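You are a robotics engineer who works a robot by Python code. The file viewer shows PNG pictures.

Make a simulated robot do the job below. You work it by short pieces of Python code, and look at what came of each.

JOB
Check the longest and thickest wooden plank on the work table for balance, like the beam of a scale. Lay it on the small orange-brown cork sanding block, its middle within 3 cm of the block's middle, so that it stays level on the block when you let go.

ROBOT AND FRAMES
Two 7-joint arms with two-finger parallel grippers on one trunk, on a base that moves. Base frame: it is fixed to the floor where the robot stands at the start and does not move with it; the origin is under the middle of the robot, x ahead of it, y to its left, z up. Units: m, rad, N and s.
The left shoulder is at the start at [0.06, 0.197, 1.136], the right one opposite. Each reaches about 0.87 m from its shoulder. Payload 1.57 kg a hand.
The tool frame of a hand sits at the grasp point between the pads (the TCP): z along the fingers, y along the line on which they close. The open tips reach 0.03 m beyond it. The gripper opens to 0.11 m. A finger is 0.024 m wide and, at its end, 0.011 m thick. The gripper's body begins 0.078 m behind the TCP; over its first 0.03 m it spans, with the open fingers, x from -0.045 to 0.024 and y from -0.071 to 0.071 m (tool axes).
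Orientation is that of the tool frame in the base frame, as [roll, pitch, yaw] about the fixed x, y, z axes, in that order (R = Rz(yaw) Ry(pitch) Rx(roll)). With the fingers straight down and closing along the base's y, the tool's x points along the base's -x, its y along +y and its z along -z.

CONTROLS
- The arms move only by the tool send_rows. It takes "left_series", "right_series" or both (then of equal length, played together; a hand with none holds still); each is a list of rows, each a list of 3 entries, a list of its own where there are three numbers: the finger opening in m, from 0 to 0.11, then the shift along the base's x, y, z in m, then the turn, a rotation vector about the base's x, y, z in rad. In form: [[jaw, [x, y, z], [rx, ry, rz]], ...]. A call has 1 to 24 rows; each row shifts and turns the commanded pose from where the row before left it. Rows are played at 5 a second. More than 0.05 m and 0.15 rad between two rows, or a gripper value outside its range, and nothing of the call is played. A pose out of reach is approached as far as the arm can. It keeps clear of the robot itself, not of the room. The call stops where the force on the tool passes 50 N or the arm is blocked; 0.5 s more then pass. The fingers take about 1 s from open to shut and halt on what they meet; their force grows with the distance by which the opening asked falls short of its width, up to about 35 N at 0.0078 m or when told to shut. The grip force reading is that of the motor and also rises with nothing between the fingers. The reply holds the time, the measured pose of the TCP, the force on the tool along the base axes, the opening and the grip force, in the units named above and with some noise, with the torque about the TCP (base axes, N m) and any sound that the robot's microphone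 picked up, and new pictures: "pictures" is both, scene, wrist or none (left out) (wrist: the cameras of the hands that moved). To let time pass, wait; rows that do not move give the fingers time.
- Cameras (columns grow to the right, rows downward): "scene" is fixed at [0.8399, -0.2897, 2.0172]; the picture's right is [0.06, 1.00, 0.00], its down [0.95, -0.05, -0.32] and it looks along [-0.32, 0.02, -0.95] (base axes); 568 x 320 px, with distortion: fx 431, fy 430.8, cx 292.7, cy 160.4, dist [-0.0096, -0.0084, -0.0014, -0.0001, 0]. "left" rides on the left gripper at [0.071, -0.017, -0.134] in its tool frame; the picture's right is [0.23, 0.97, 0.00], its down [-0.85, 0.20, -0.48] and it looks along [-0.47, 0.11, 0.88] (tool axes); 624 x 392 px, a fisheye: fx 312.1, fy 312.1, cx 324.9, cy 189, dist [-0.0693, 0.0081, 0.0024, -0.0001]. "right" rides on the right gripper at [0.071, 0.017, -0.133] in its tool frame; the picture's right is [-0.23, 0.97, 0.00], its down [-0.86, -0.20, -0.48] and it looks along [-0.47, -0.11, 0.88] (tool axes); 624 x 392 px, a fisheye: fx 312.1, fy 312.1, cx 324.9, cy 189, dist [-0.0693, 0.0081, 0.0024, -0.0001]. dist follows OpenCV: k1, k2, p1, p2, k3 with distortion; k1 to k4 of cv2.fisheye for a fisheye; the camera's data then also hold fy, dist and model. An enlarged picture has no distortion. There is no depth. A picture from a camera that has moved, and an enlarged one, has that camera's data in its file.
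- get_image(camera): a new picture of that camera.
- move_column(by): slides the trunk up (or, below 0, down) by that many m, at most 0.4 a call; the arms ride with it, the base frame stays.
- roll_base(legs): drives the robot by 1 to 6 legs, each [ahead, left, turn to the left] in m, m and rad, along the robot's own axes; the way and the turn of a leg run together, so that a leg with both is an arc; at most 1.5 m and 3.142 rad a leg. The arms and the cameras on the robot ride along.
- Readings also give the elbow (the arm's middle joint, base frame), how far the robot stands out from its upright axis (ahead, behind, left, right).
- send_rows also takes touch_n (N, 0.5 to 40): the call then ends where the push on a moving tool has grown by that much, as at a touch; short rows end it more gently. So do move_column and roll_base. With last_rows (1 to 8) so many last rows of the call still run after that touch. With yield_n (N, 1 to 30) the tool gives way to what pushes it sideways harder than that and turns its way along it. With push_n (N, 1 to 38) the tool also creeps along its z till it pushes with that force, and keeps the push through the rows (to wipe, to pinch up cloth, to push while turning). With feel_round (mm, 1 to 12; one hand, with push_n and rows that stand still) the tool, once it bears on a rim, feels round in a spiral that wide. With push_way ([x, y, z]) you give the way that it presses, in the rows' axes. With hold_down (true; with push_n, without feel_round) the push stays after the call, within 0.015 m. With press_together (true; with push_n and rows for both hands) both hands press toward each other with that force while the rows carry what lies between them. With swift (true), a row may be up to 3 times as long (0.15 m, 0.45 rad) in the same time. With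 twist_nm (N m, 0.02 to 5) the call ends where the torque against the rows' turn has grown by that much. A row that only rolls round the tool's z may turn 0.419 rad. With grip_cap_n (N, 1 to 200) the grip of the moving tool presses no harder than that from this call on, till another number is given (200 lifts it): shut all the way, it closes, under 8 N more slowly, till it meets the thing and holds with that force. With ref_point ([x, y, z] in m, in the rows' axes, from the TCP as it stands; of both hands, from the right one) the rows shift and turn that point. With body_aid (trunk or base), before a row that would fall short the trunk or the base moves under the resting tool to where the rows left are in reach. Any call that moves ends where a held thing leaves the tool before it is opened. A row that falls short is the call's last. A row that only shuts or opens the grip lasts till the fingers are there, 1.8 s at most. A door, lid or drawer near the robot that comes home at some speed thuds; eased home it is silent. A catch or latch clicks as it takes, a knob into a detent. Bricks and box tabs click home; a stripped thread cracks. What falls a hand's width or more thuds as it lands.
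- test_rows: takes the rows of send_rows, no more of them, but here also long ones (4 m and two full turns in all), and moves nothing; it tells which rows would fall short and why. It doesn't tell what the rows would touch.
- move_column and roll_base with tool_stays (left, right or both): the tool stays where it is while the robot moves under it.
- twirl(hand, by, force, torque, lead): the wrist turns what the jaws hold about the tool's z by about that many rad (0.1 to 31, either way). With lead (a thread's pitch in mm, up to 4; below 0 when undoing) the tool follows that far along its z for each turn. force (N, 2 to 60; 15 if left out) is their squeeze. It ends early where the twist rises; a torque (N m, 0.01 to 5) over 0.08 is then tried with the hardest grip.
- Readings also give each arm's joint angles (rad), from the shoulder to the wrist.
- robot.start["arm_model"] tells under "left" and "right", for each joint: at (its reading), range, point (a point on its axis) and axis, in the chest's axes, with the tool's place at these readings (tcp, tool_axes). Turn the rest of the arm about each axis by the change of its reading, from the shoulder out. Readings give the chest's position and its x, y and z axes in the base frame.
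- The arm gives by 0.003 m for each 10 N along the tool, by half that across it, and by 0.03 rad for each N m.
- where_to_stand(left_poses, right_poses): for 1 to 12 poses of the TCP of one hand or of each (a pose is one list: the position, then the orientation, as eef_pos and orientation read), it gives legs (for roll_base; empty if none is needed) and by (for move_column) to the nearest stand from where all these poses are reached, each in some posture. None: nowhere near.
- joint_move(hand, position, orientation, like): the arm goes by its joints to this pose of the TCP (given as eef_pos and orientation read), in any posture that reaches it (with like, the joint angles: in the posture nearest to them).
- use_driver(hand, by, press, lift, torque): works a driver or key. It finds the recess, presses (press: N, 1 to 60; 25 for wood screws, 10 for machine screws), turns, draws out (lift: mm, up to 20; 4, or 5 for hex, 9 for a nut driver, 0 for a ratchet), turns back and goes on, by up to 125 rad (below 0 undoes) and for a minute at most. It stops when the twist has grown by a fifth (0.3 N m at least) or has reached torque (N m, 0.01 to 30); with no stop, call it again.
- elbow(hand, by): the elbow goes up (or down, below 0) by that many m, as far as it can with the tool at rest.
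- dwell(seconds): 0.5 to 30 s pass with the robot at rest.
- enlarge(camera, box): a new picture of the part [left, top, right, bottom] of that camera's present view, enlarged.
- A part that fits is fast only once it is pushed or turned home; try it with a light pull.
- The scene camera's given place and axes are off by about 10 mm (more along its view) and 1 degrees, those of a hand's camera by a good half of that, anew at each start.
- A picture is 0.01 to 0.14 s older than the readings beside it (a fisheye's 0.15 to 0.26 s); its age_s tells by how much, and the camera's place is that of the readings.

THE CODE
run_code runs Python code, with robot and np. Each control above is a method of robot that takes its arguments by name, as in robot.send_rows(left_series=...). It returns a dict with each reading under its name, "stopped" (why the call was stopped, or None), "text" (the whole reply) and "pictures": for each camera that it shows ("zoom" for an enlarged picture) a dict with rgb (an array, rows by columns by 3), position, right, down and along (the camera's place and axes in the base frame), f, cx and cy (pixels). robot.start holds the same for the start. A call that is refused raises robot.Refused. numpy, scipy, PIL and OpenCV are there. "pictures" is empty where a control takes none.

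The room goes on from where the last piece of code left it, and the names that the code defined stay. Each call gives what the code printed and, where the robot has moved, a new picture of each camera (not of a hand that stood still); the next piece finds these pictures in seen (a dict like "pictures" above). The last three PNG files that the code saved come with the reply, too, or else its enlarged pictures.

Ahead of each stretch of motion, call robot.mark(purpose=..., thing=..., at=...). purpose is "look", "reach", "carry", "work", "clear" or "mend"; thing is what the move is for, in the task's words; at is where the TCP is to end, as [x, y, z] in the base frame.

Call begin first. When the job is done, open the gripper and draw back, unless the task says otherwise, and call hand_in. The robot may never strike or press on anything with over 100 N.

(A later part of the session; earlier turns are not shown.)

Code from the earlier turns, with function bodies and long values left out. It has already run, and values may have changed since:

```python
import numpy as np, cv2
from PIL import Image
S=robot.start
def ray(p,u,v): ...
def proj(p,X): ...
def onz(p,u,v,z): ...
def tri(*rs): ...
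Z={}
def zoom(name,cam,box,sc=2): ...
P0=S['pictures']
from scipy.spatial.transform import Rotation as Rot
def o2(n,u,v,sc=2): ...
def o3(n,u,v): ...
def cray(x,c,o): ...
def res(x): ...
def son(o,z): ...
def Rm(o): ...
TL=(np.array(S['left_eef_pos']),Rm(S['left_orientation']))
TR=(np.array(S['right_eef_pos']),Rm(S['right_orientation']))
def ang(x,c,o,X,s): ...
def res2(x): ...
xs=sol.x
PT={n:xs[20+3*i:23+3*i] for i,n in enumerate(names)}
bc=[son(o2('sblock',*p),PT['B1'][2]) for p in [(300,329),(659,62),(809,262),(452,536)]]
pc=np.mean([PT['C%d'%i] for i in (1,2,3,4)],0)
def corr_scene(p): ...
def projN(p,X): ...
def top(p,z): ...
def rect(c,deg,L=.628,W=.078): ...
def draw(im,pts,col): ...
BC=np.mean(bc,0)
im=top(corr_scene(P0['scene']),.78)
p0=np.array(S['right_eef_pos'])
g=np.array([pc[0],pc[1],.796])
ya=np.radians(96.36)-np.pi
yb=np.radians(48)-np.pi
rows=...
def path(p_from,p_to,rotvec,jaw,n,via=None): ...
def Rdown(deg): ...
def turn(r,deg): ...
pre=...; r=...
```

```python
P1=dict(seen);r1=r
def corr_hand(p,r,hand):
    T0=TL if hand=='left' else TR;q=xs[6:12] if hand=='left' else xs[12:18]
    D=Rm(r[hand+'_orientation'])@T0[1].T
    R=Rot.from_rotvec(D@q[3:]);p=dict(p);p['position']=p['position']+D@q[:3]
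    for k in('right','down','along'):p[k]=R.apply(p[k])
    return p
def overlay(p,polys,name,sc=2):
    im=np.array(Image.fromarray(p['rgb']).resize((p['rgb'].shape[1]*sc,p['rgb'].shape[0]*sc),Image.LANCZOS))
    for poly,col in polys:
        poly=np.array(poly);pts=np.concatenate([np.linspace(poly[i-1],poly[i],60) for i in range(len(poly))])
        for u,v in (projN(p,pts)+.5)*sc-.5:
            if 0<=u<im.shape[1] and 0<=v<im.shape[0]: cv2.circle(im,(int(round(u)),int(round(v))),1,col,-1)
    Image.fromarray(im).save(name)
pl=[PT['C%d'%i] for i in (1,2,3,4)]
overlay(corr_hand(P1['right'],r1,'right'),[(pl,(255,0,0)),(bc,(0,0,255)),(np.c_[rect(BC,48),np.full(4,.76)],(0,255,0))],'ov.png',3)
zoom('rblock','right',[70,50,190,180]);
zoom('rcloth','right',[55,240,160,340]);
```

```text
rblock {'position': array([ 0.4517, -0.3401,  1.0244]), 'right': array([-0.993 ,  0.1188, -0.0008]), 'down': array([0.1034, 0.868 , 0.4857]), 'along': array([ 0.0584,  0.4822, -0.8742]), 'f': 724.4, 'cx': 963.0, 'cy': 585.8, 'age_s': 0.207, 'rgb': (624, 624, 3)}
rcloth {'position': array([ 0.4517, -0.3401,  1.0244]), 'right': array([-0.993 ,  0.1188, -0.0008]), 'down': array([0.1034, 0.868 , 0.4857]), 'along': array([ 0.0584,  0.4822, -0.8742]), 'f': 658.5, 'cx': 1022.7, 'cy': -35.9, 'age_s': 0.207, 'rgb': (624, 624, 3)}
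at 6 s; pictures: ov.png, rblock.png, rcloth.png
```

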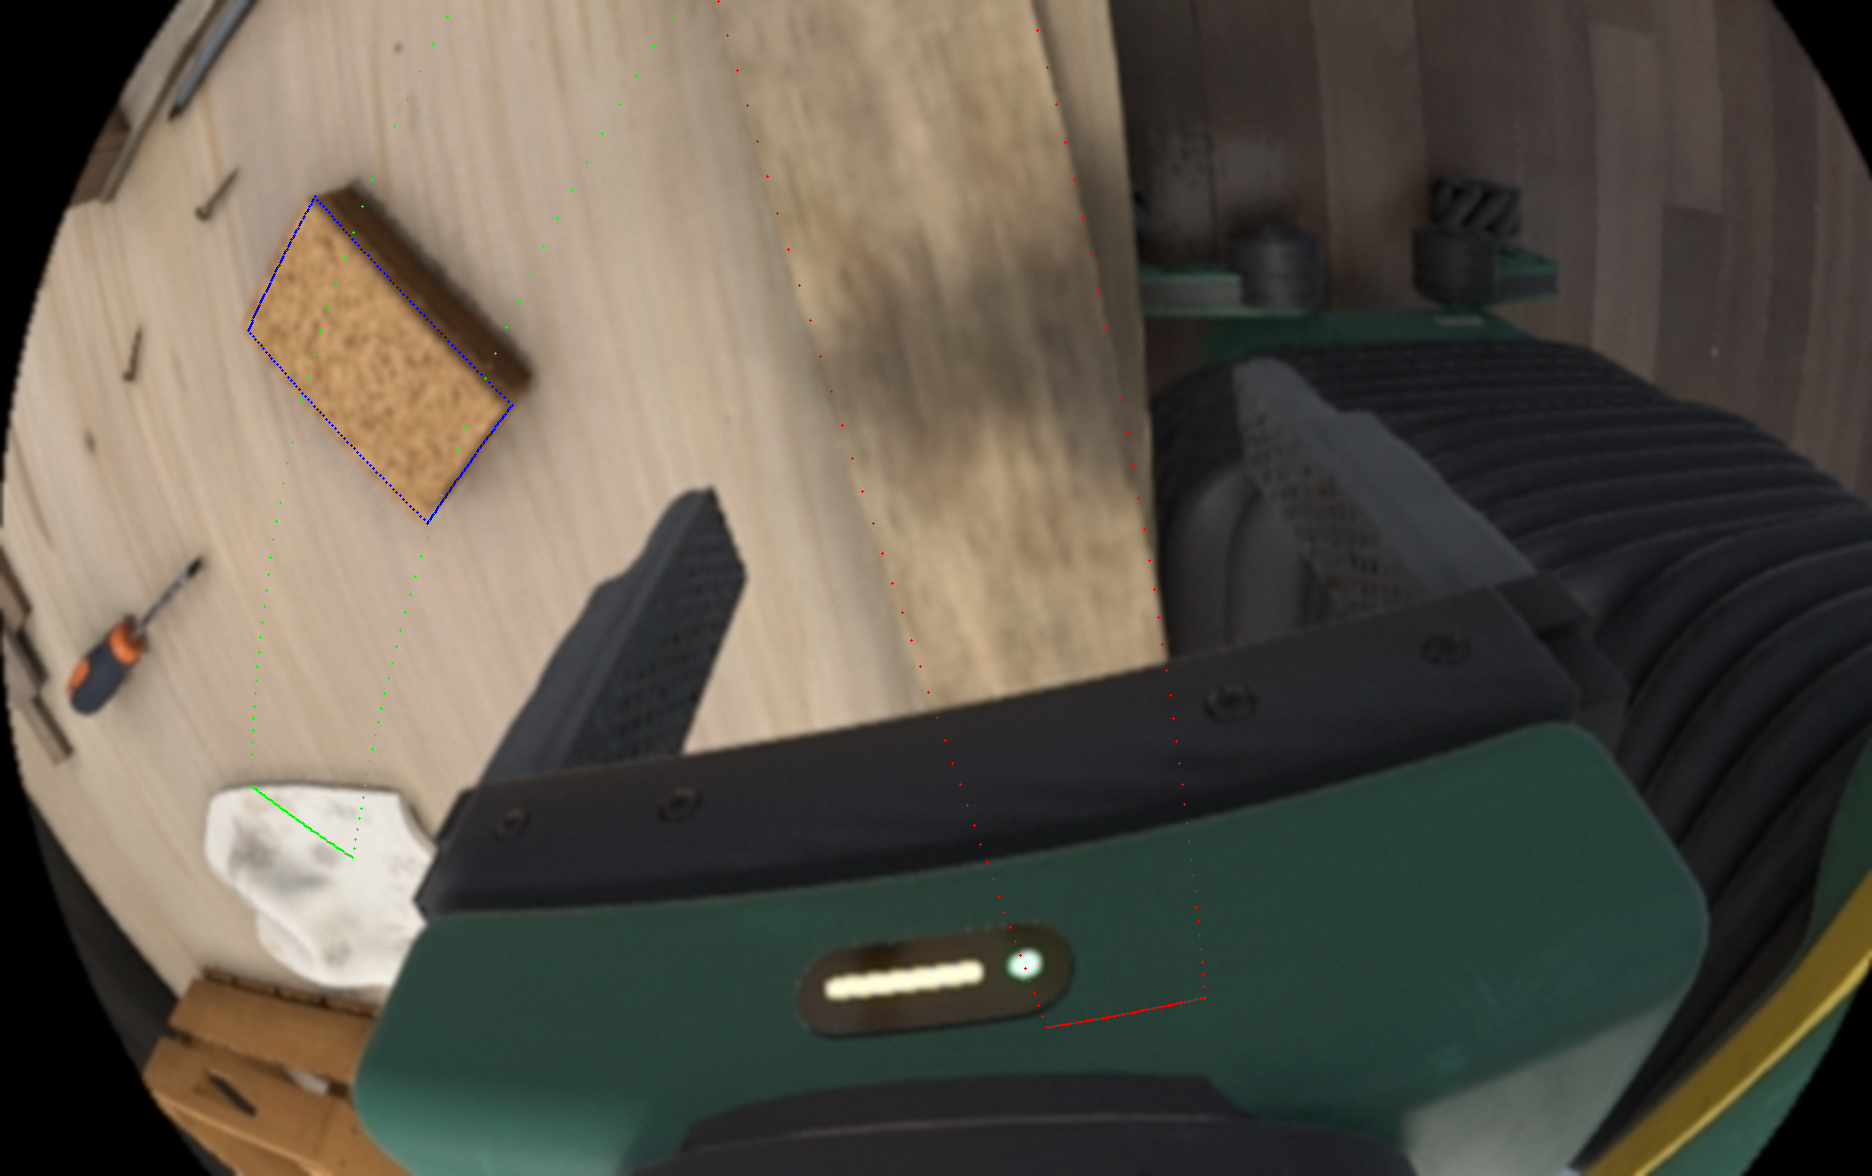

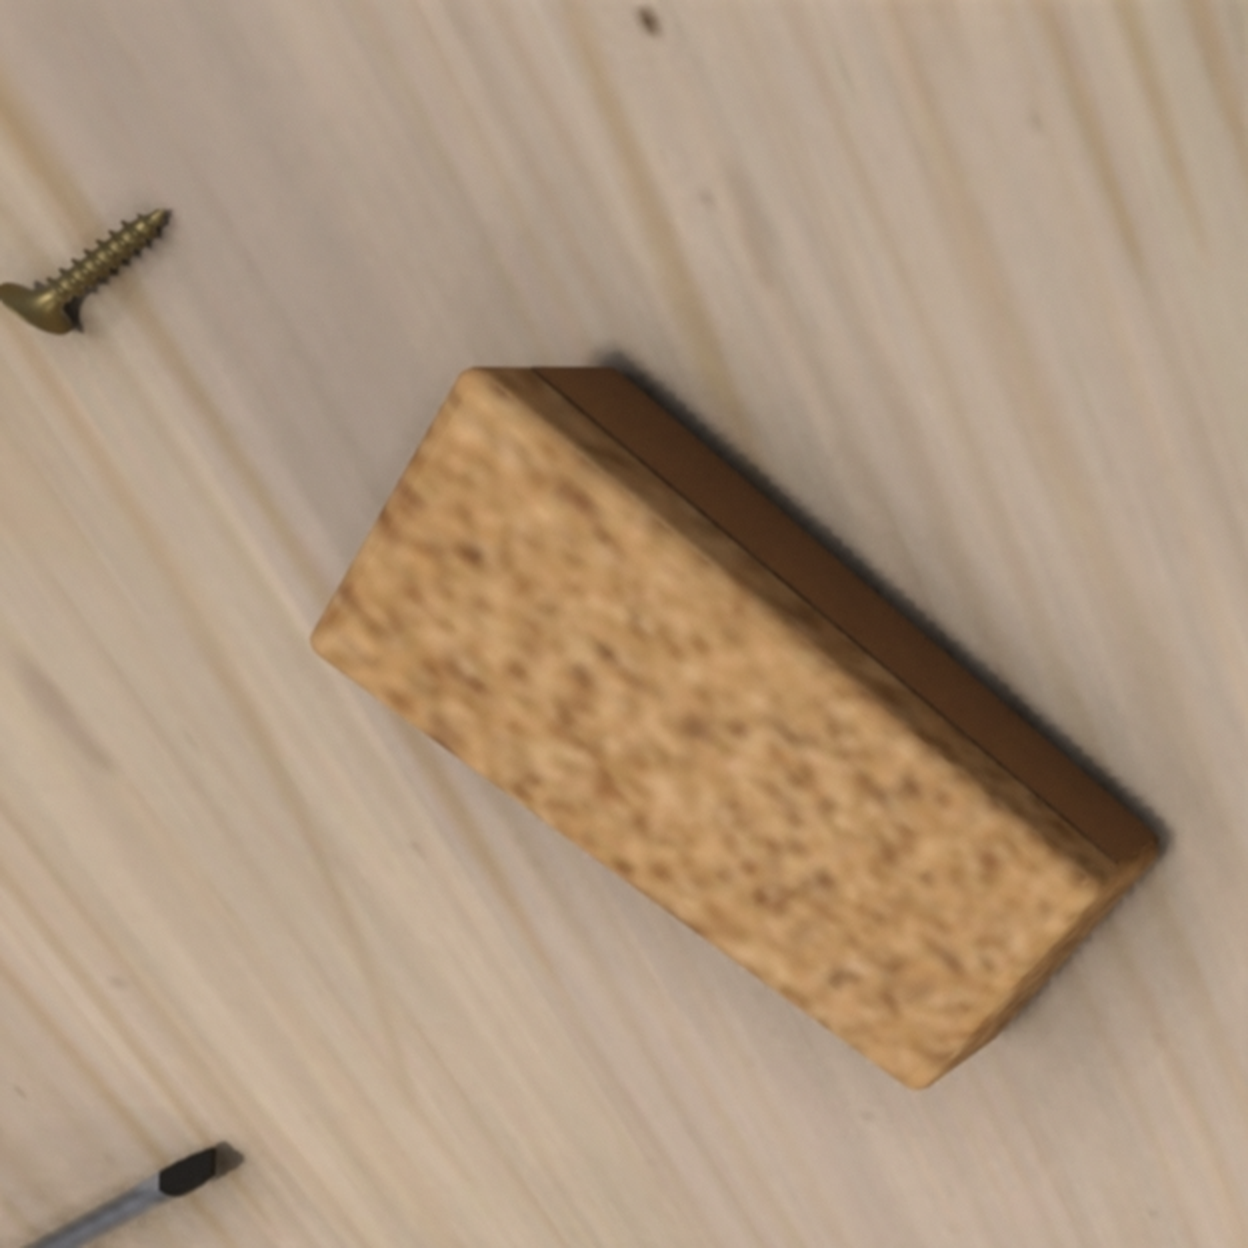

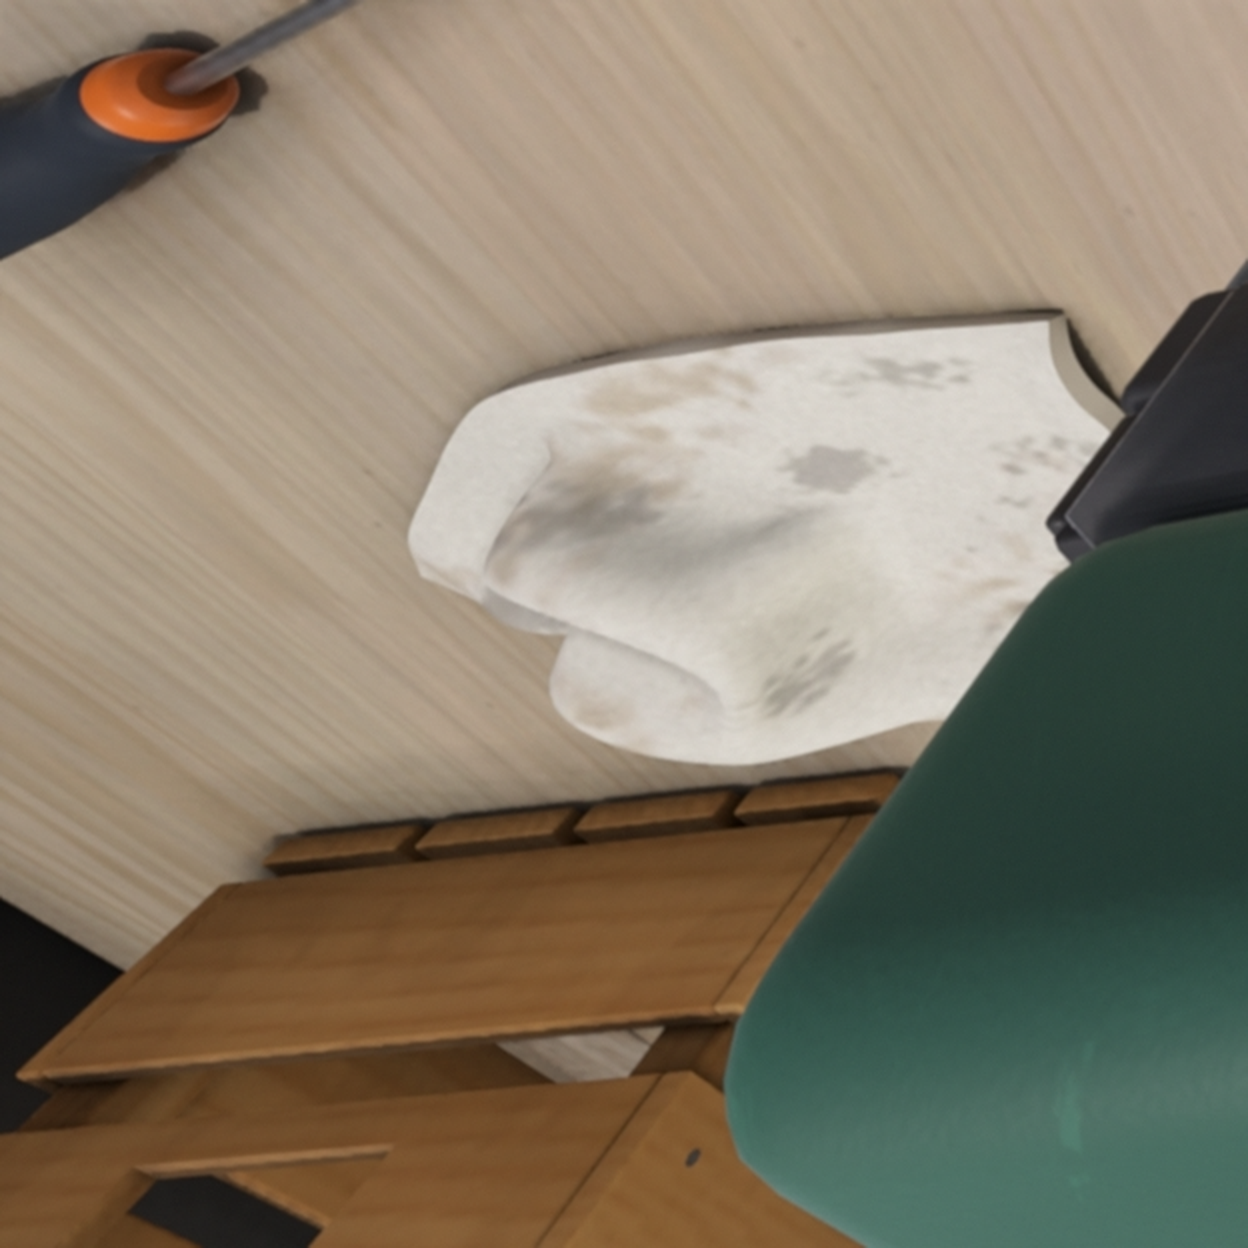

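```python
zoom('lblock2','left',[60,95,145,185]);
zoom('lcloth','left',[200,200,360,290]);
z=robot.enlarge(camera='scene',box=[255,150,350,204])['pictures']['zoom']
T=(np.array(r1['right_eef_pos']),Rm(r1['right_orientation']))
overlay(corr_scene(z),[([T[0]+T[1]@[a*.0115,b*.0554,.0306] for a,b in[(1,1),(1,-1),(-1,-1),(-1,1)]],(255,0,0))],'ovs.png')
```

```text
lblock2 {'position': array([ 0.4795, -0.0106,  1.1333]), 'right': array([-0.229 ,  0.9734,  0.0011]), 'down': array([0.8558, 0.2008, 0.4769]), 'along': array([ 0.4639,  0.1102, -0.879 ]), 'f': 952.7, 'cx': 1261.9, 'cy': 542.8, 'age_s': 0.262, 'rgb': (624, 624, 3)}
lcloth {'position': array([ 0.4795, -0.0106,  1.1333]), 'right': array([-0.229 ,  0.9734,  0.0011]), 'down': array([0.8558, 0.2008, 0.4769]), 'along': array([ 0.4639,  0.1102, -0.879 ]), 'f': 1099.7, 'cx': 494.1, 'cy': 92.5, 'age_s': 0.262, 'rgb': (624, 624, 3)}
at 6 s; pictures: lblock2.png, lcloth.png, ovs.png
```

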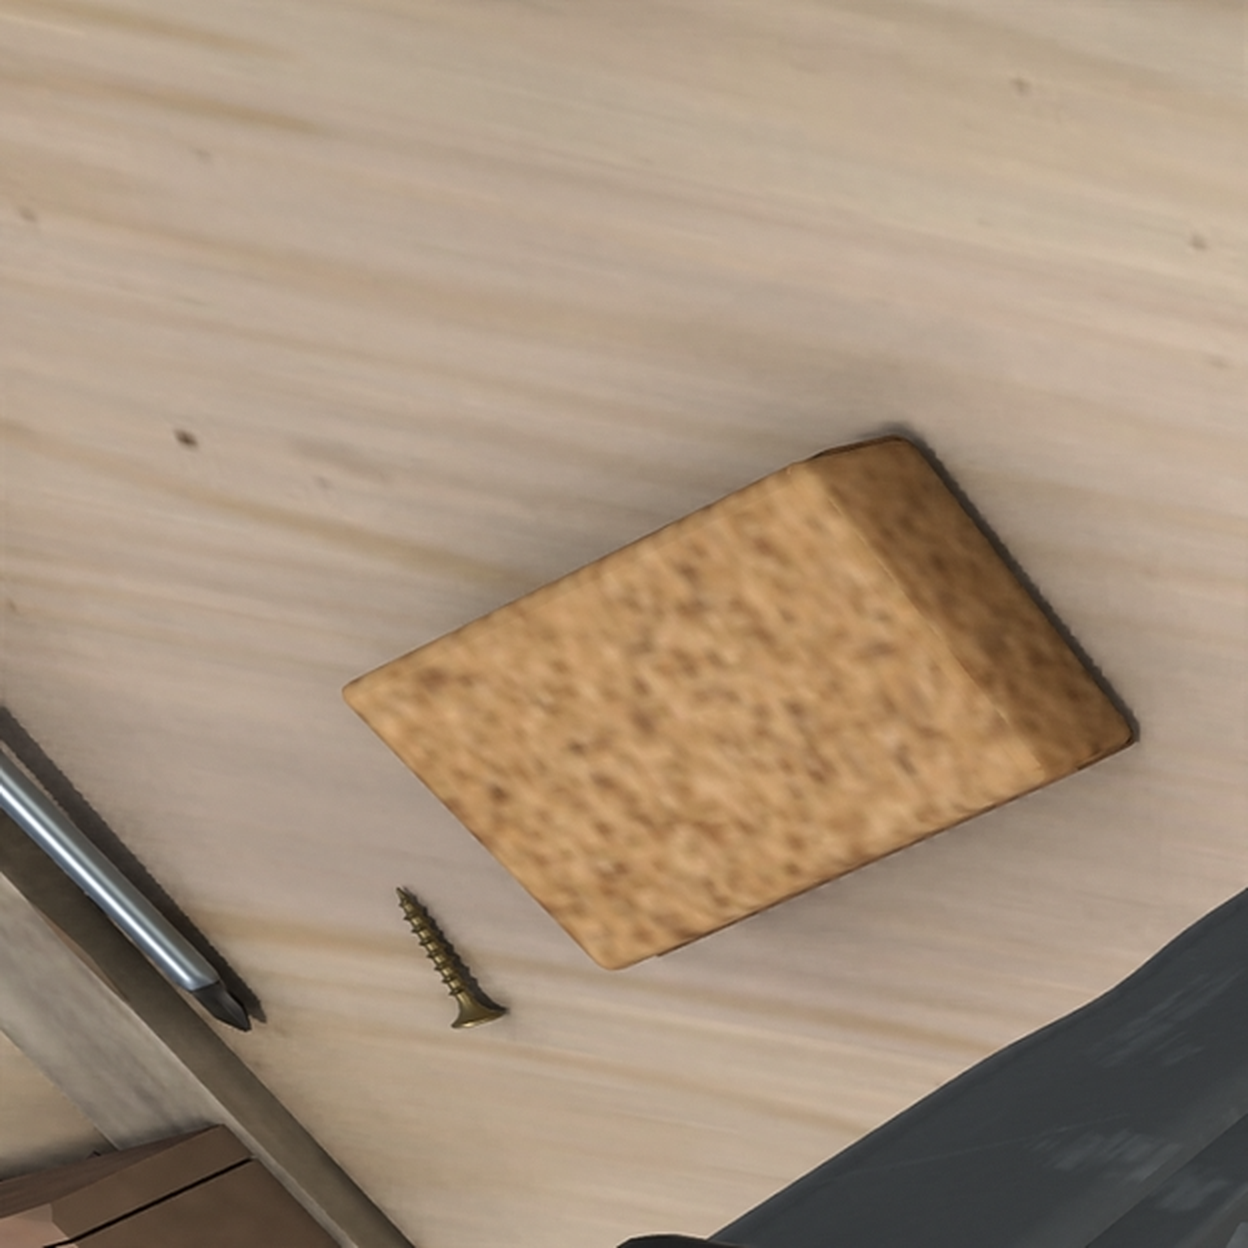

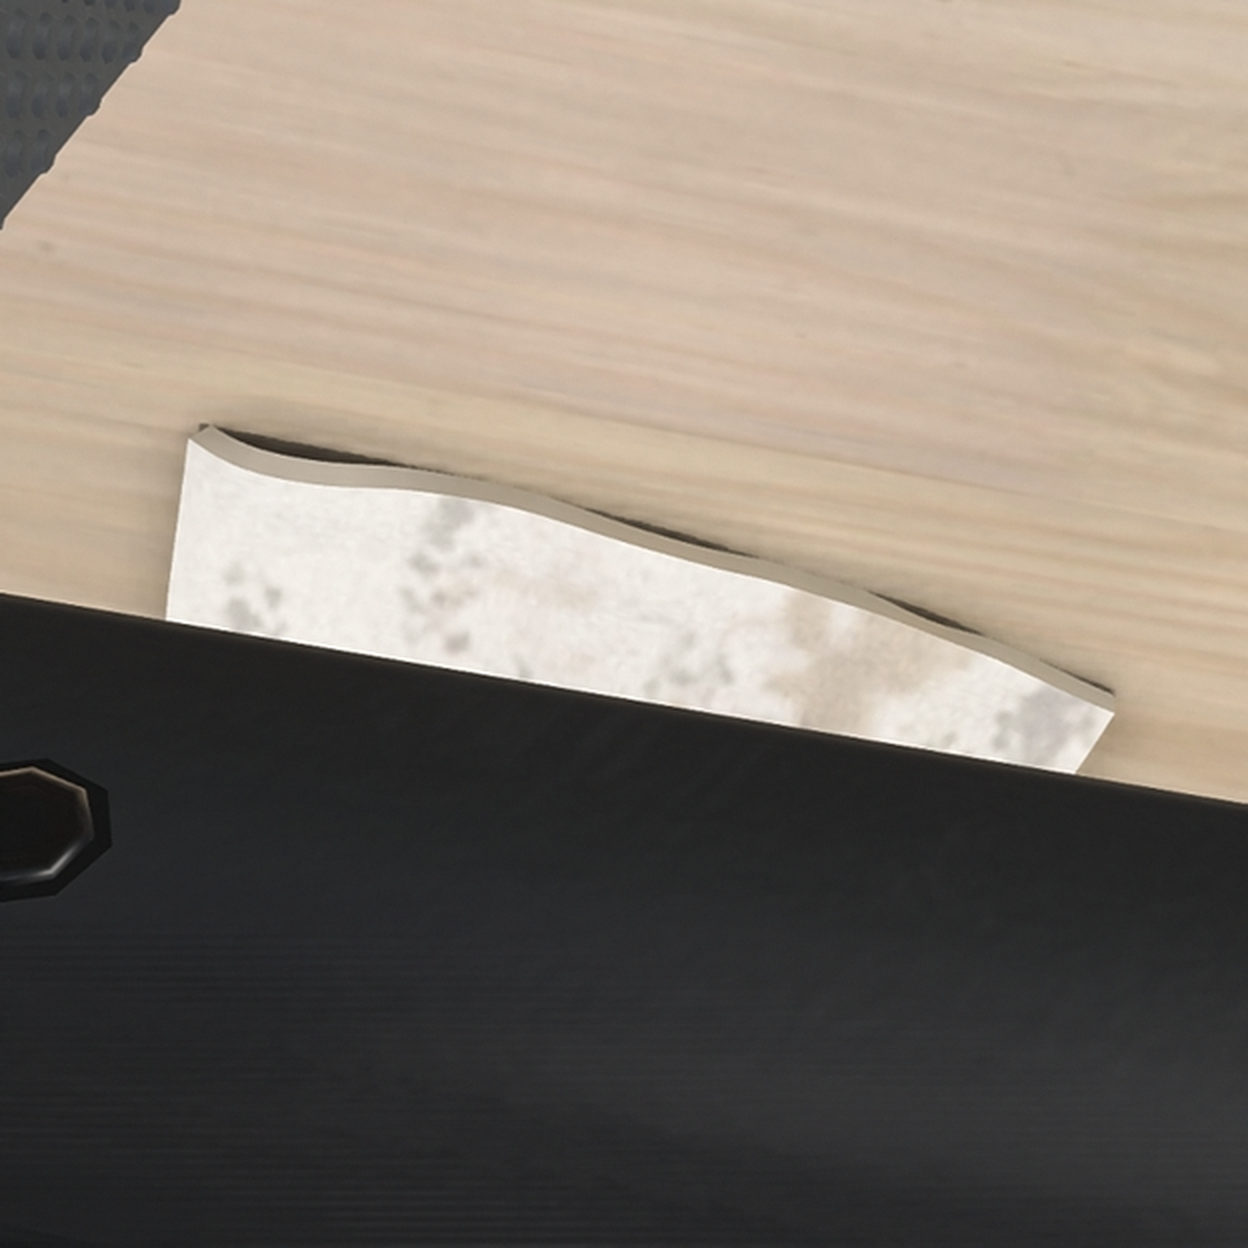

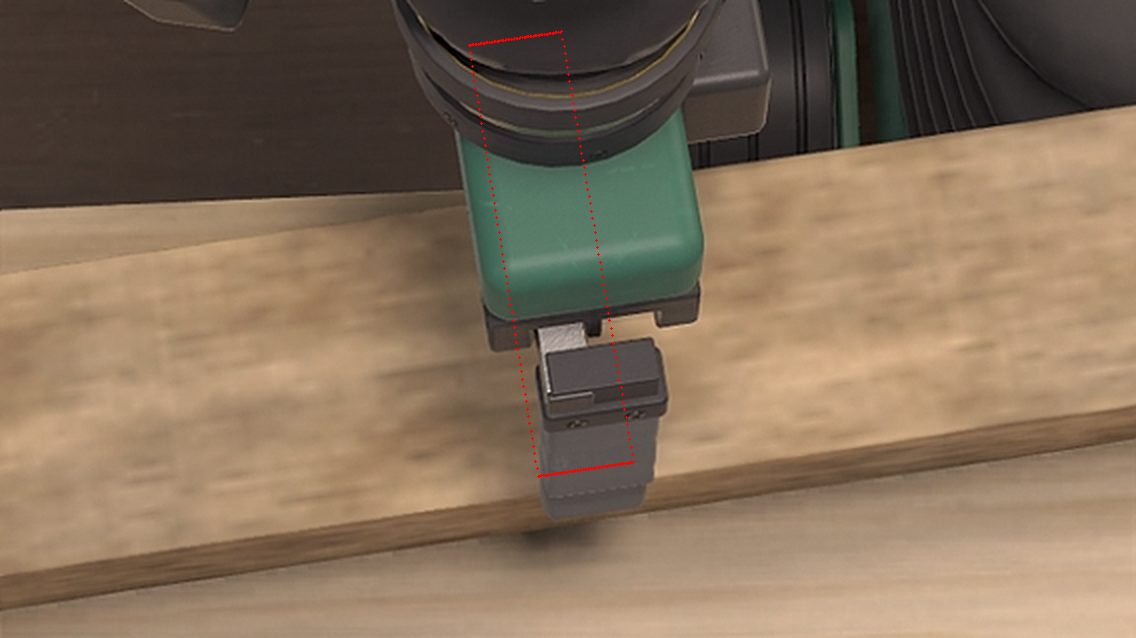

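```python
def h2(n,hand,u,v,rr=None): return ray(corr_hand(Z[n],rr or r1,hand),(u+.5)/2-.5,(v+.5)/2-.5)
def s2(n,u,v): return ray(corr_scene(Z[n]),(u+.5)/2-.5,(v+.5)/2-.5)
print('spot1',tri(s2('sblock',405,382),h2('rblock','right',470,553),h2('lblock2','left',497,793)))
print('spot2',tri(s2('sblock',709,273),h2('rblock','right',842,977),h2('lblock2','left',906,763)))
print('kF',tri(s2('sblock',138,226),h2('rblock','right',648,20),h2('lblock2','left',185,437)))
print('rag stain',tri(s2('scloth',568,603),h2('rcloth','right',833,468)))
print('rag corner',tri(s2('scloth',455,416),h2('rcloth','right',1049,321),h2('lcloth','left',189,438)))
O,d=h2('rcloth','right',540,600)
for zz in(.77,.78,.79,.8):print(O+d*(zz-O[2])/d[2])
im=top(corr_hand(P1['right'],r1,'right'),.765)
draw(im,rect(BC,48),(255,0,0));draw(im,rect(BC,38),(0,255,0))
Image.fromarray(im).save('top.png')
zoom('rback','right',[2,170,50,270]);
zoom('lback','left',[5,170,75,305]);
```

```text
spot1 (array([ 0.6817, -0.345 ,  0.7886]), [np.float64(0.0009196521396985662), np.float64(0.001590882129427465), np.float64(0.0012528015326114842)])
spot2 (array([ 0.6587, -0.2699,  0.7882]), [np.float64(0.00091778000122851), np.float64(0.001092563478047577), np.float64(0.0009658773964124875)])
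kF (array([ 0.6369, -0.412 ,  0.7593]), [np.float64(0.0009124650099934811), np.float64(0.0014482240125948788), np.float64(0.001122385088179116)])
rag stain (array([ 0.854 , -0.0564,  0.7687]), [np.float64(0.0002683006304188319), np.float64(0.00026830063041878344)])
rag corner (array([ 0.7612, -0.1037,  0.7662]), [np.float64(0.0007116917781029639), np.float64(0.0013825869869445054), np.float64(0.0015108672196425742)])
[ 0.9799 -0.0113  0.77  ]
[ 0.9603 -0.0236  0.78  ]
[ 0.9407 -0.0359  0.79  ]
[ 0.9212 -0.0482  0.8   ]
rback {'position': array([ 0.4517, -0.3401,  1.0244]), 'right': array([-0.993 ,  0.1188, -0.0008]), 'down': array([0.1034, 0.868 , 0.4857]), 'along': array([ 0.0584,  0.4822, -0.8742]), 'f': 275.7, 'cx': 590.9, 'cy': 32.7, 'age_s': 0.207, 'rgb': (624, 624, 3)}
lback {'position': array([ 0.4795, -0.0106,  1.1333]), 'right': array([-0.229 ,  0.9734,  0.0011]), 'down': array([0.8558, 0.2008, 0.4769]), 'along': array([ 0.4639,  0.1102, -0.879 ]), 'f': 275.9, 'cx': 591.5, 'cy': 32.1, 'age_s': 0.262, 'rgb': (624, 624, 3)}
at 6 s; pictures: top.png, rback.png, lback.png
```

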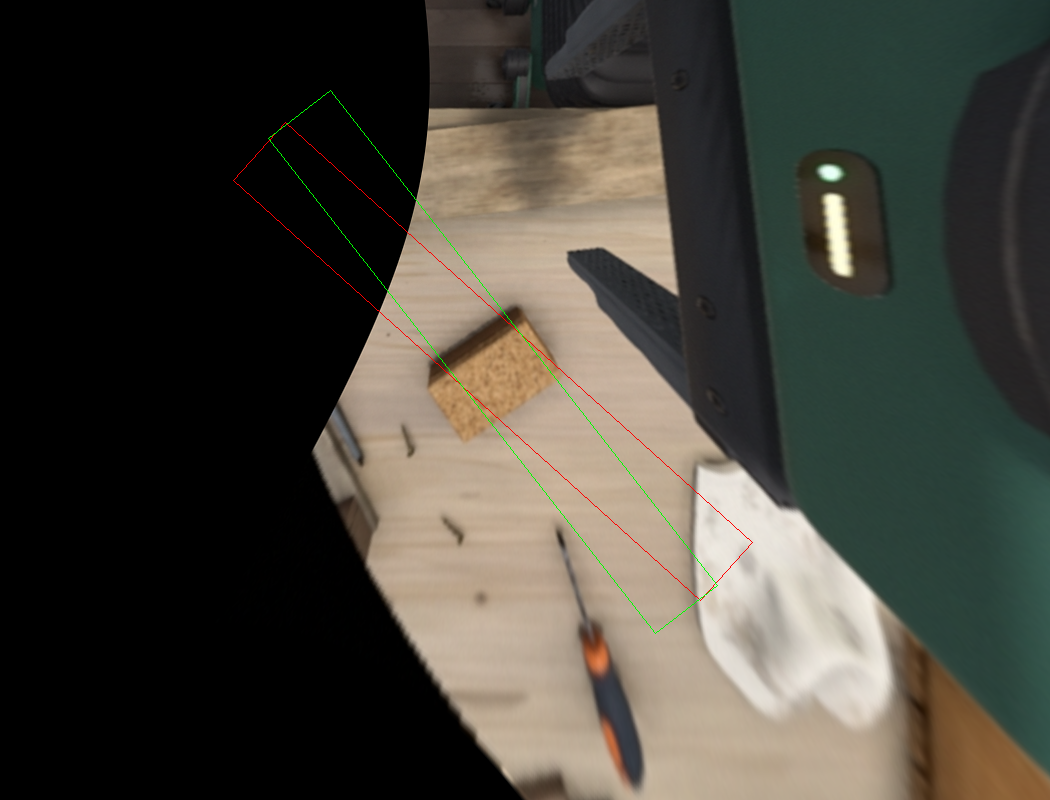

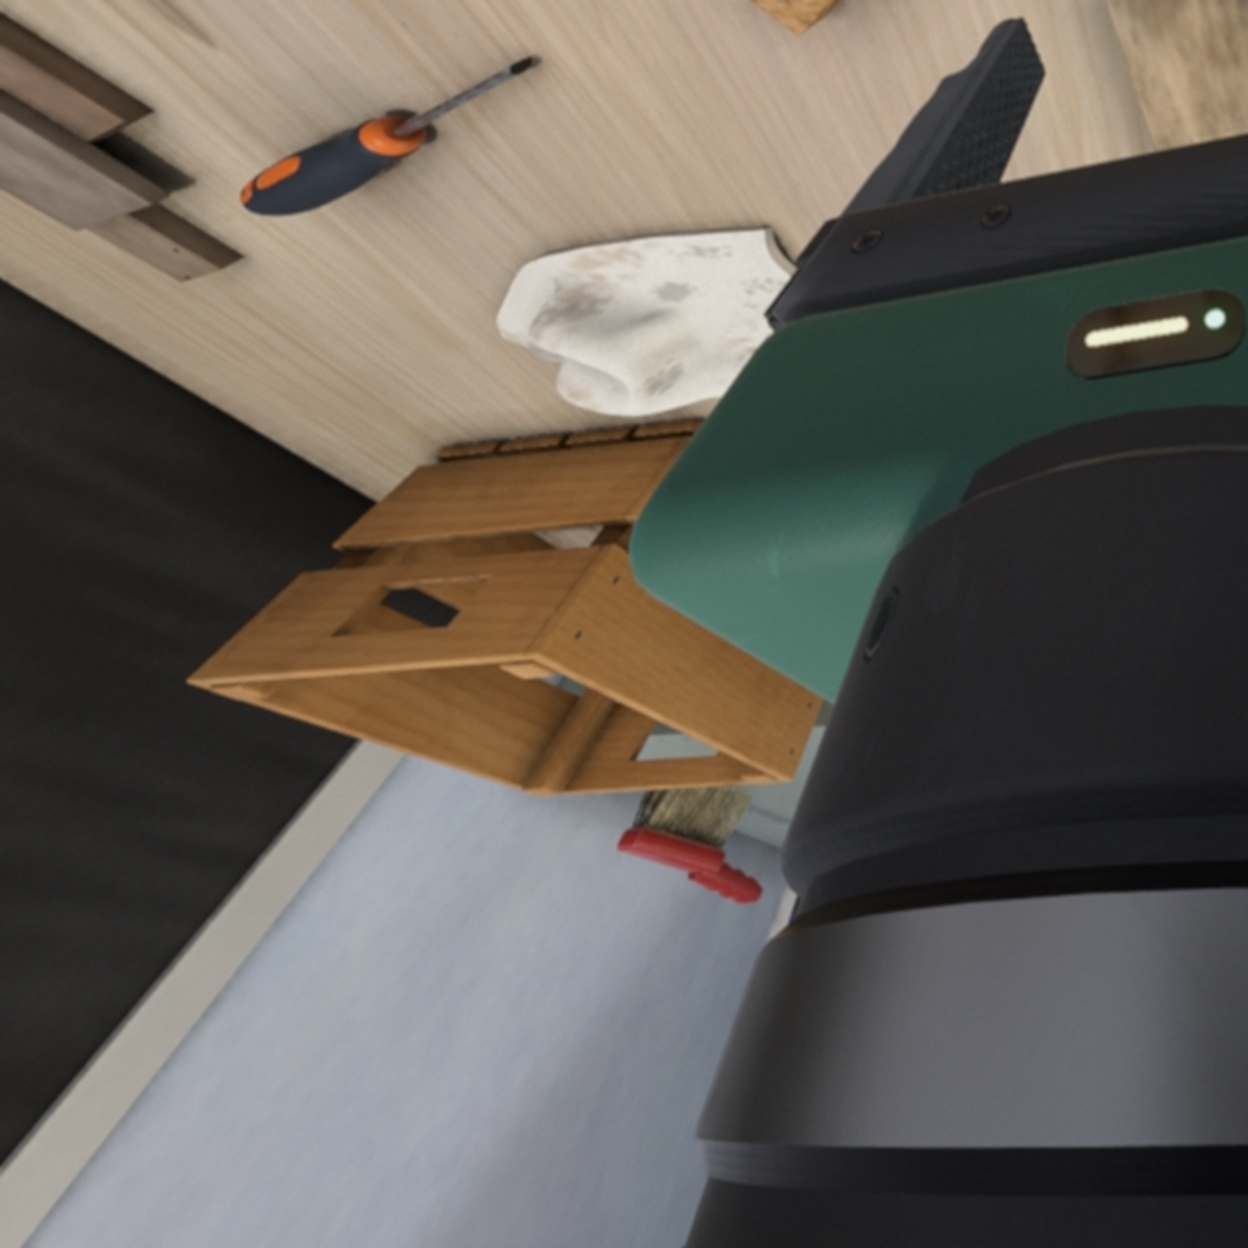

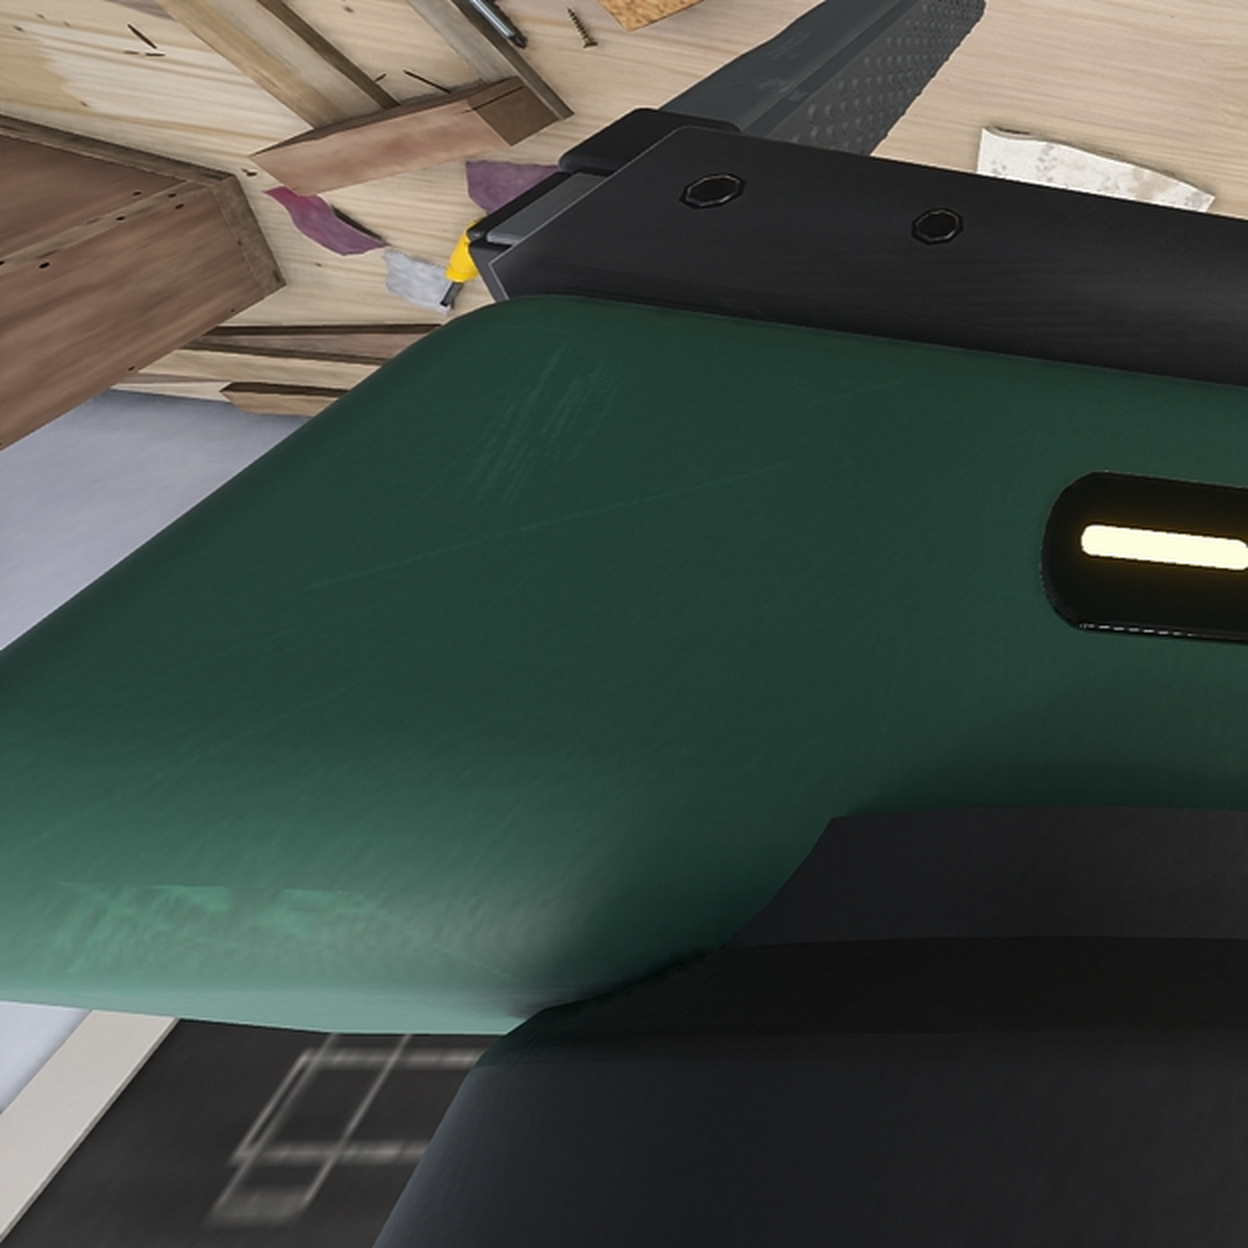

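```python
bc=[son(o2('sblock',*p),.787) for p in [(300,329),(659,62),(809,262),(452,536)]];BC=np.mean(bc,0);print(BC)
g=np.array([pc[0]+.0005,pc[1],.7972])
robot.mark(purpose='reach',thing='longest and thickest wooden plank',at=[float(a) for a in g])
r=robot.send_rows(right_series=path(r1['right_eef_pos'],g,turn(r1,96.36),.11,7))
def show(r): print(r['stopped'],{k:v for k,v in r.items() if k.startswith('right_') or k=='time'},[l for l in r['text'].split('\n') if not l.startswith(('left_','right_','chest','stands','trunk','time'))])
show(r)
if r['stopped'] is None and np.linalg.norm(r['right_force'])<4 and np.linalg.norm(np.array(r['right_eef_pos'])-g)<.004:
    r=robot.send_rows(right_series=[[0.,[0,0,0],[0,0,0]]]);show(r)
rg=r
```

```text
[ 0.6614 -0.3075  0.787 ]
None {'time': 7.6, 'right_eef_pos': [0.4602, -0.2681, 0.7961], 'right_orientation': [3.141, -0.001, -1.454], 'right_force': [-0.4, 0.7, 0.4], 'right_moment': [-0.01, 0.01, 0.01], 'right_grip_width': 0.1098, 'right_gripper_force': 0.1, 'right_joint angles': [0.29, 0.73, 0.068, 2.286, -0.356, 0.134, -1.573], 'right_elbow': [0.3845, -0.2623, 1.3434]} ["right joints allow a turn about the tool's z of: [6.109, -2.269]", 'robot x, y, heading: [0.0988, -0.0024, 0.0]']
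None {'time': 8.8, 'right_eef_pos': [0.4599, -0.2678, 0.796], 'right_orientation': [3.141, 0.001, -1.454], 'right_force': [-0.9, -0.1, 2.3], 'right_mean force': [0.24, -0.11, 0.01], 'right_moment': [0.4, -0.33, -0.02], 'right_grip_width': 0.08, 'right_gripper_force': 34.5, 'right_joint angles': [0.291, 0.731, 0.07, 2.286, -0.356, 0.134, -1.573], 'right_elbow': [0.3845, -0.2623, 1.3434]} ["right joints allow a turn about the tool's z of: [6.109, -2.269]", 'robot x, y, heading: [0.0988, -0.0024, 0.0]']
at 9 s; pictures: scene, right
```

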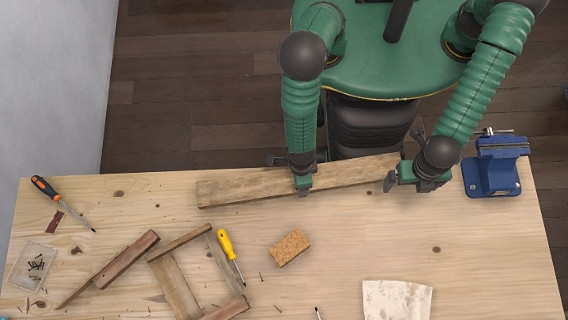

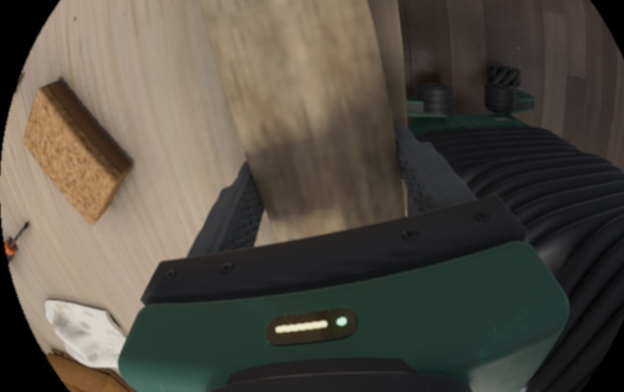

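```python
robot.mark(purpose='carry',thing='wooden plank onto the cork sanding block',at=[float(BC[0]),float(BC[1]),.826])
p=np.array(rg['right_eef_pos'])
r=robot.send_rows(right_series=path(p,p+[0,0,.078],[0,0,0],0.,7)+[[0.,[0,0,0],[0,0,0]]]*2);show(r)
rl=r
```

```text
None {'time': 11.0, 'right_eef_pos': [0.4611, -0.2674, 0.8736], 'right_orientation': [3.139, 0.003, -1.454], 'right_force': [-0.7, 0.7, -7.4], 'right_mean force': [0.0, 0.27, -8.15], 'right_moment': [0.03, 0.02, -0.02], 'right_grip_width': 0.08, 'right_gripper_force': 34.6, 'right_joint angles': [0.436, 0.469, 0.232, 2.335, -0.295, 0.363, -1.641], 'right_elbow': [0.3189, -0.2632, 1.4005]} ["right joints allow a turn about the tool's z of: [4.712, -2.094]", 'robot x, y, heading: [0.0988, -0.0024, 0.0]']
at 11 s; pictures: scene, right
```

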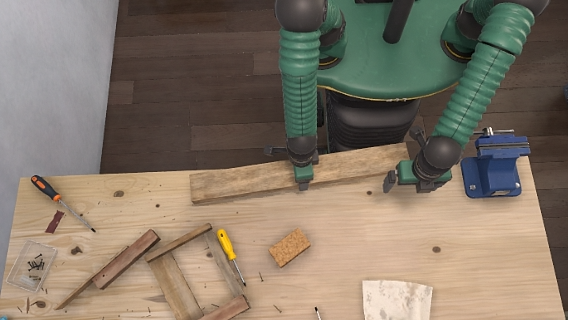

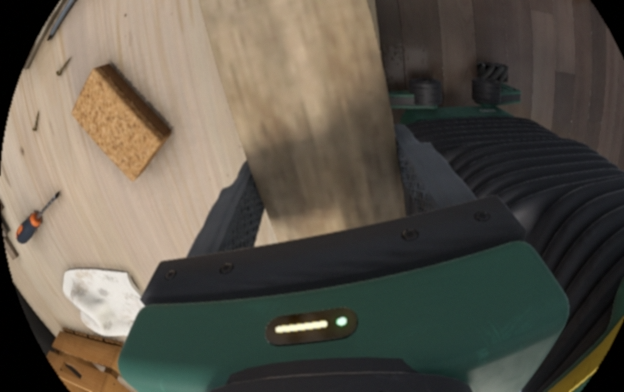

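```python
p=np.array(rl['right_eef_pos']);q=np.array([BC[0],BC[1]-.0005,.843])
rows=path(p,q,turn(rl,40),0.,18,via=[[q[0]-.03,q[1]+.006,.876]])
t=robot.test_rows(right_series=rows)['text'];print(t)
if 'every row' in t:
    r=robot.send_rows(right_series=rows);show(r);rc=r
    z=zoom('sover','scene',[150,150,450,320])
    T=np.array(rc['right_eef_pos'])
    overlay(corr_scene(z),[(np.c_[rect(BC,40,W=.079),np.full(4,T[2]-.004)],(255,0,0)),(bc,(0,0,255))],'sover.png')
```

```text
every row is in reach
None {'time': 15.1, 'right_eef_pos': [0.662, -0.3082, 0.8424], 'right_orientation': [3.139, -0.008, -2.435], 'right_force': [0.6, -0.2, -8.6], 'right_moment': [0.0, 0.0, 0.02], 'right_grip_width': 0.08, 'right_gripper_force': 35.1, 'right_joint angles': [0.223, 0.946, 0.017, 1.431, -0.028, 0.766, -0.897], 'right_elbow': [0.4256, -0.2551, 1.2861]} ["right joints allow a turn about the tool's z of: [4.538, -2.618]", 'robot x, y, heading: [0.0988, -0.0024, 0.0]']
sover {'position': array([ 0.8399, -0.2897,  2.0172]), 'right': array([0.056 , 0.9984, 0.    ]), 'down': array([ 0.9459, -0.0531, -0.3201]), 'along': array([-0.3196,  0.0179, -0.9474]), 'f': 804.5, 'cx': 270.2, 'cy': 19.3, 'age_s': 0.018, 'rgb': (319, 568, 3)}
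at 15 s; pictures: scene, right, sover.png
```

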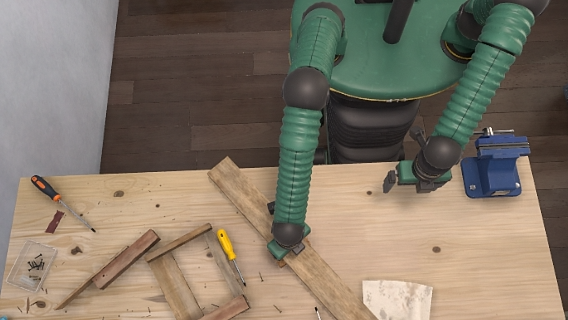

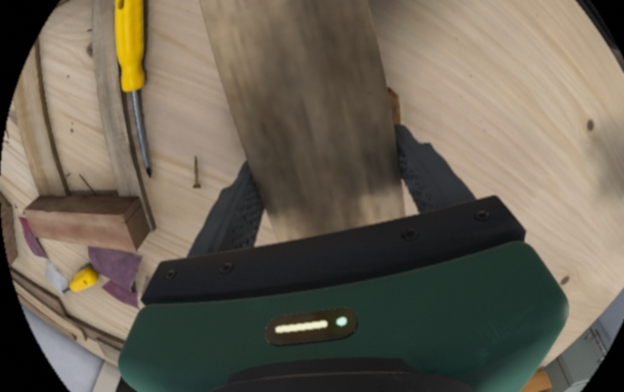

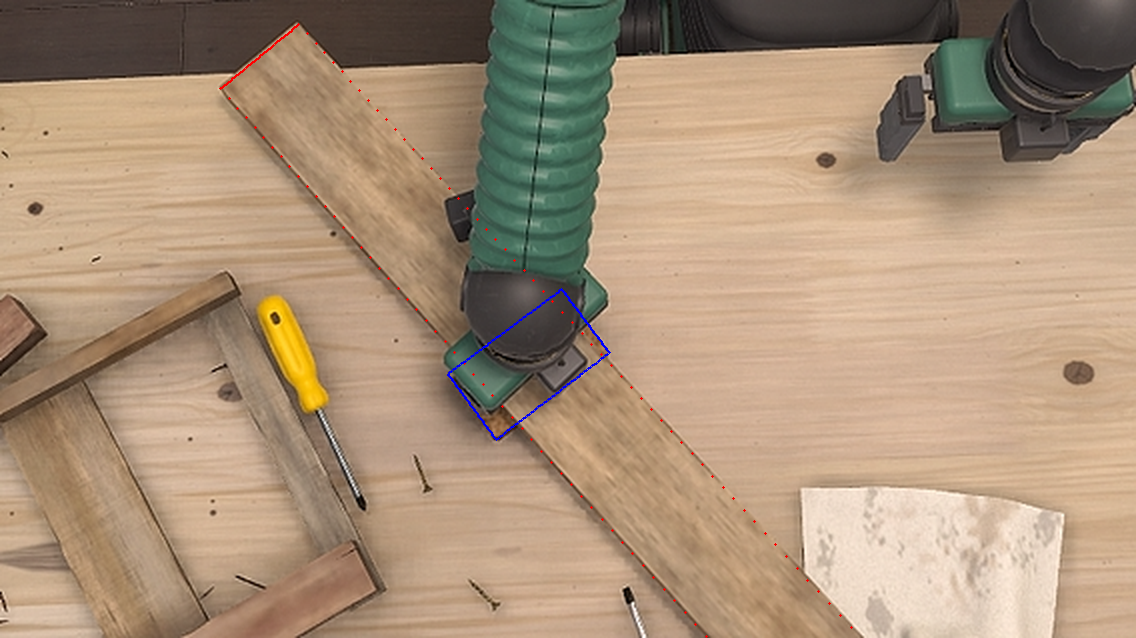

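```python
tv=turn(rc,40.4);tv[2]=0
rows=[[0.,[0,0,-.004],[float(a) for a in tv/3]]]*3+[[0.,[0,0,-.0015],[0,0,0]]]*8
r=robot.send_rows(right_series=rows,touch_n=5);show(r)
r=robot.dwell(seconds=.5);show(r);rt=r
```

```text
stopped in row 10 (right hand): the force on the tool changed by as much as was asked; the commanded pose now lies on the row's line, as far along as the tool got {'time': 17.5, 'right_eef_pos': [0.6612, -0.3067, 0.8268], 'right_orientation': [3.141, -0.003, -2.446], 'right_force': [0.0, -0.7, -8.6], 'right_moment': [0.03, -0.04, -0.03], 'right_grip_width': 0.08, 'right_gripper_force': 34.9, 'right_joint angles': [0.225, 0.981, 0.017, 1.429, -0.024, 0.73, -0.892], 'right_elbow': [0.4309, -0.258, 1.2786]} ["right joints allow a turn about the tool's z of: [4.538, -2.618]", 'robot x, y, heading: [0.0988, -0.0024, 0.0]', "stopped in row 10 (right hand): the force on the tool changed by as much as was asked; the commanded pose now lies on the row's line, as far along as the tool got"]
None {'time': 18.1, 'right_eef_pos': [0.6613, -0.3067, 0.8268], 'right_orientation': [3.141, -0.003, -2.446], 'right_force': [-0.2, -0.5, -6.5], 'right_mean force': [0.28, 0.0, -7.37], 'right_moment': [0.04, -0.02, 0.01], 'right_grip_width': 0.08, 'right_gripper_force': 35.4, 'right_joint angles': [0.223, 0.981, 0.017, 1.429, -0.024, 0.73, -0.89], 'right_elbow': [0.4296, -0.2565, 1.282]} ['robot x, y, heading: [0.0988, -0.0024, 0.0]']
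at 18 s; pictures: scene, right
```

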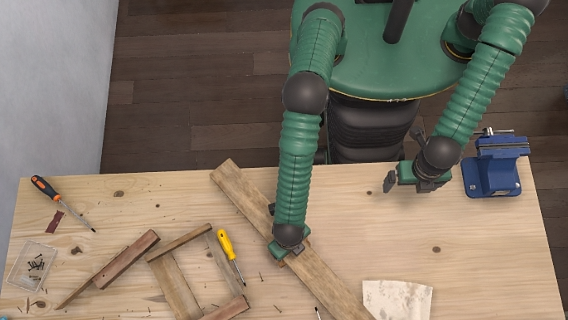

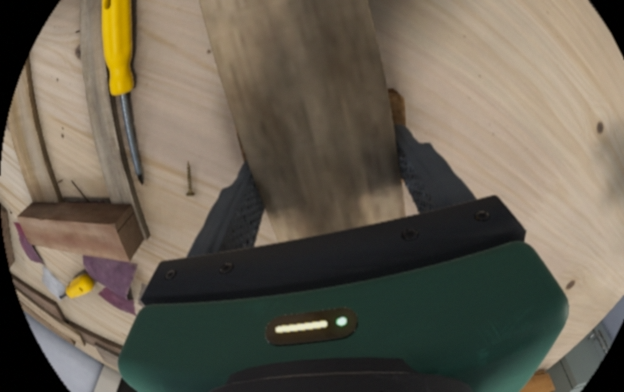

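```python
r=robot.send_rows(right_series=[[0.,[0,0,-.001],[0,0,0]]]*2+[[0.,[0,0,0],[0,0,0]]]*3);show(r);rt=r
```

```text
None {'time': 19.1, 'right_eef_pos': [0.6609, -0.3066, 0.8266], 'right_orientation': [3.139, -0.001, -2.446], 'right_force': [1.6, -0.8, -3.2], 'right_mean force': [1.03, -0.49, -3.56], 'right_moment': [0.1, -0.02, 0.01], 'right_grip_width': 0.08, 'right_gripper_force': 34.9, 'right_joint angles': [0.225, 0.981, 0.019, 1.429, -0.024, 0.728, -0.892], 'right_elbow': [0.4264, -0.2595, 1.2781]} ["right joints allow a turn about the tool's z of: [4.538, -2.618]", 'robot x, y, heading: [0.0989, -0.0024, 0.0]']
at 19 s; pictures: scene
```

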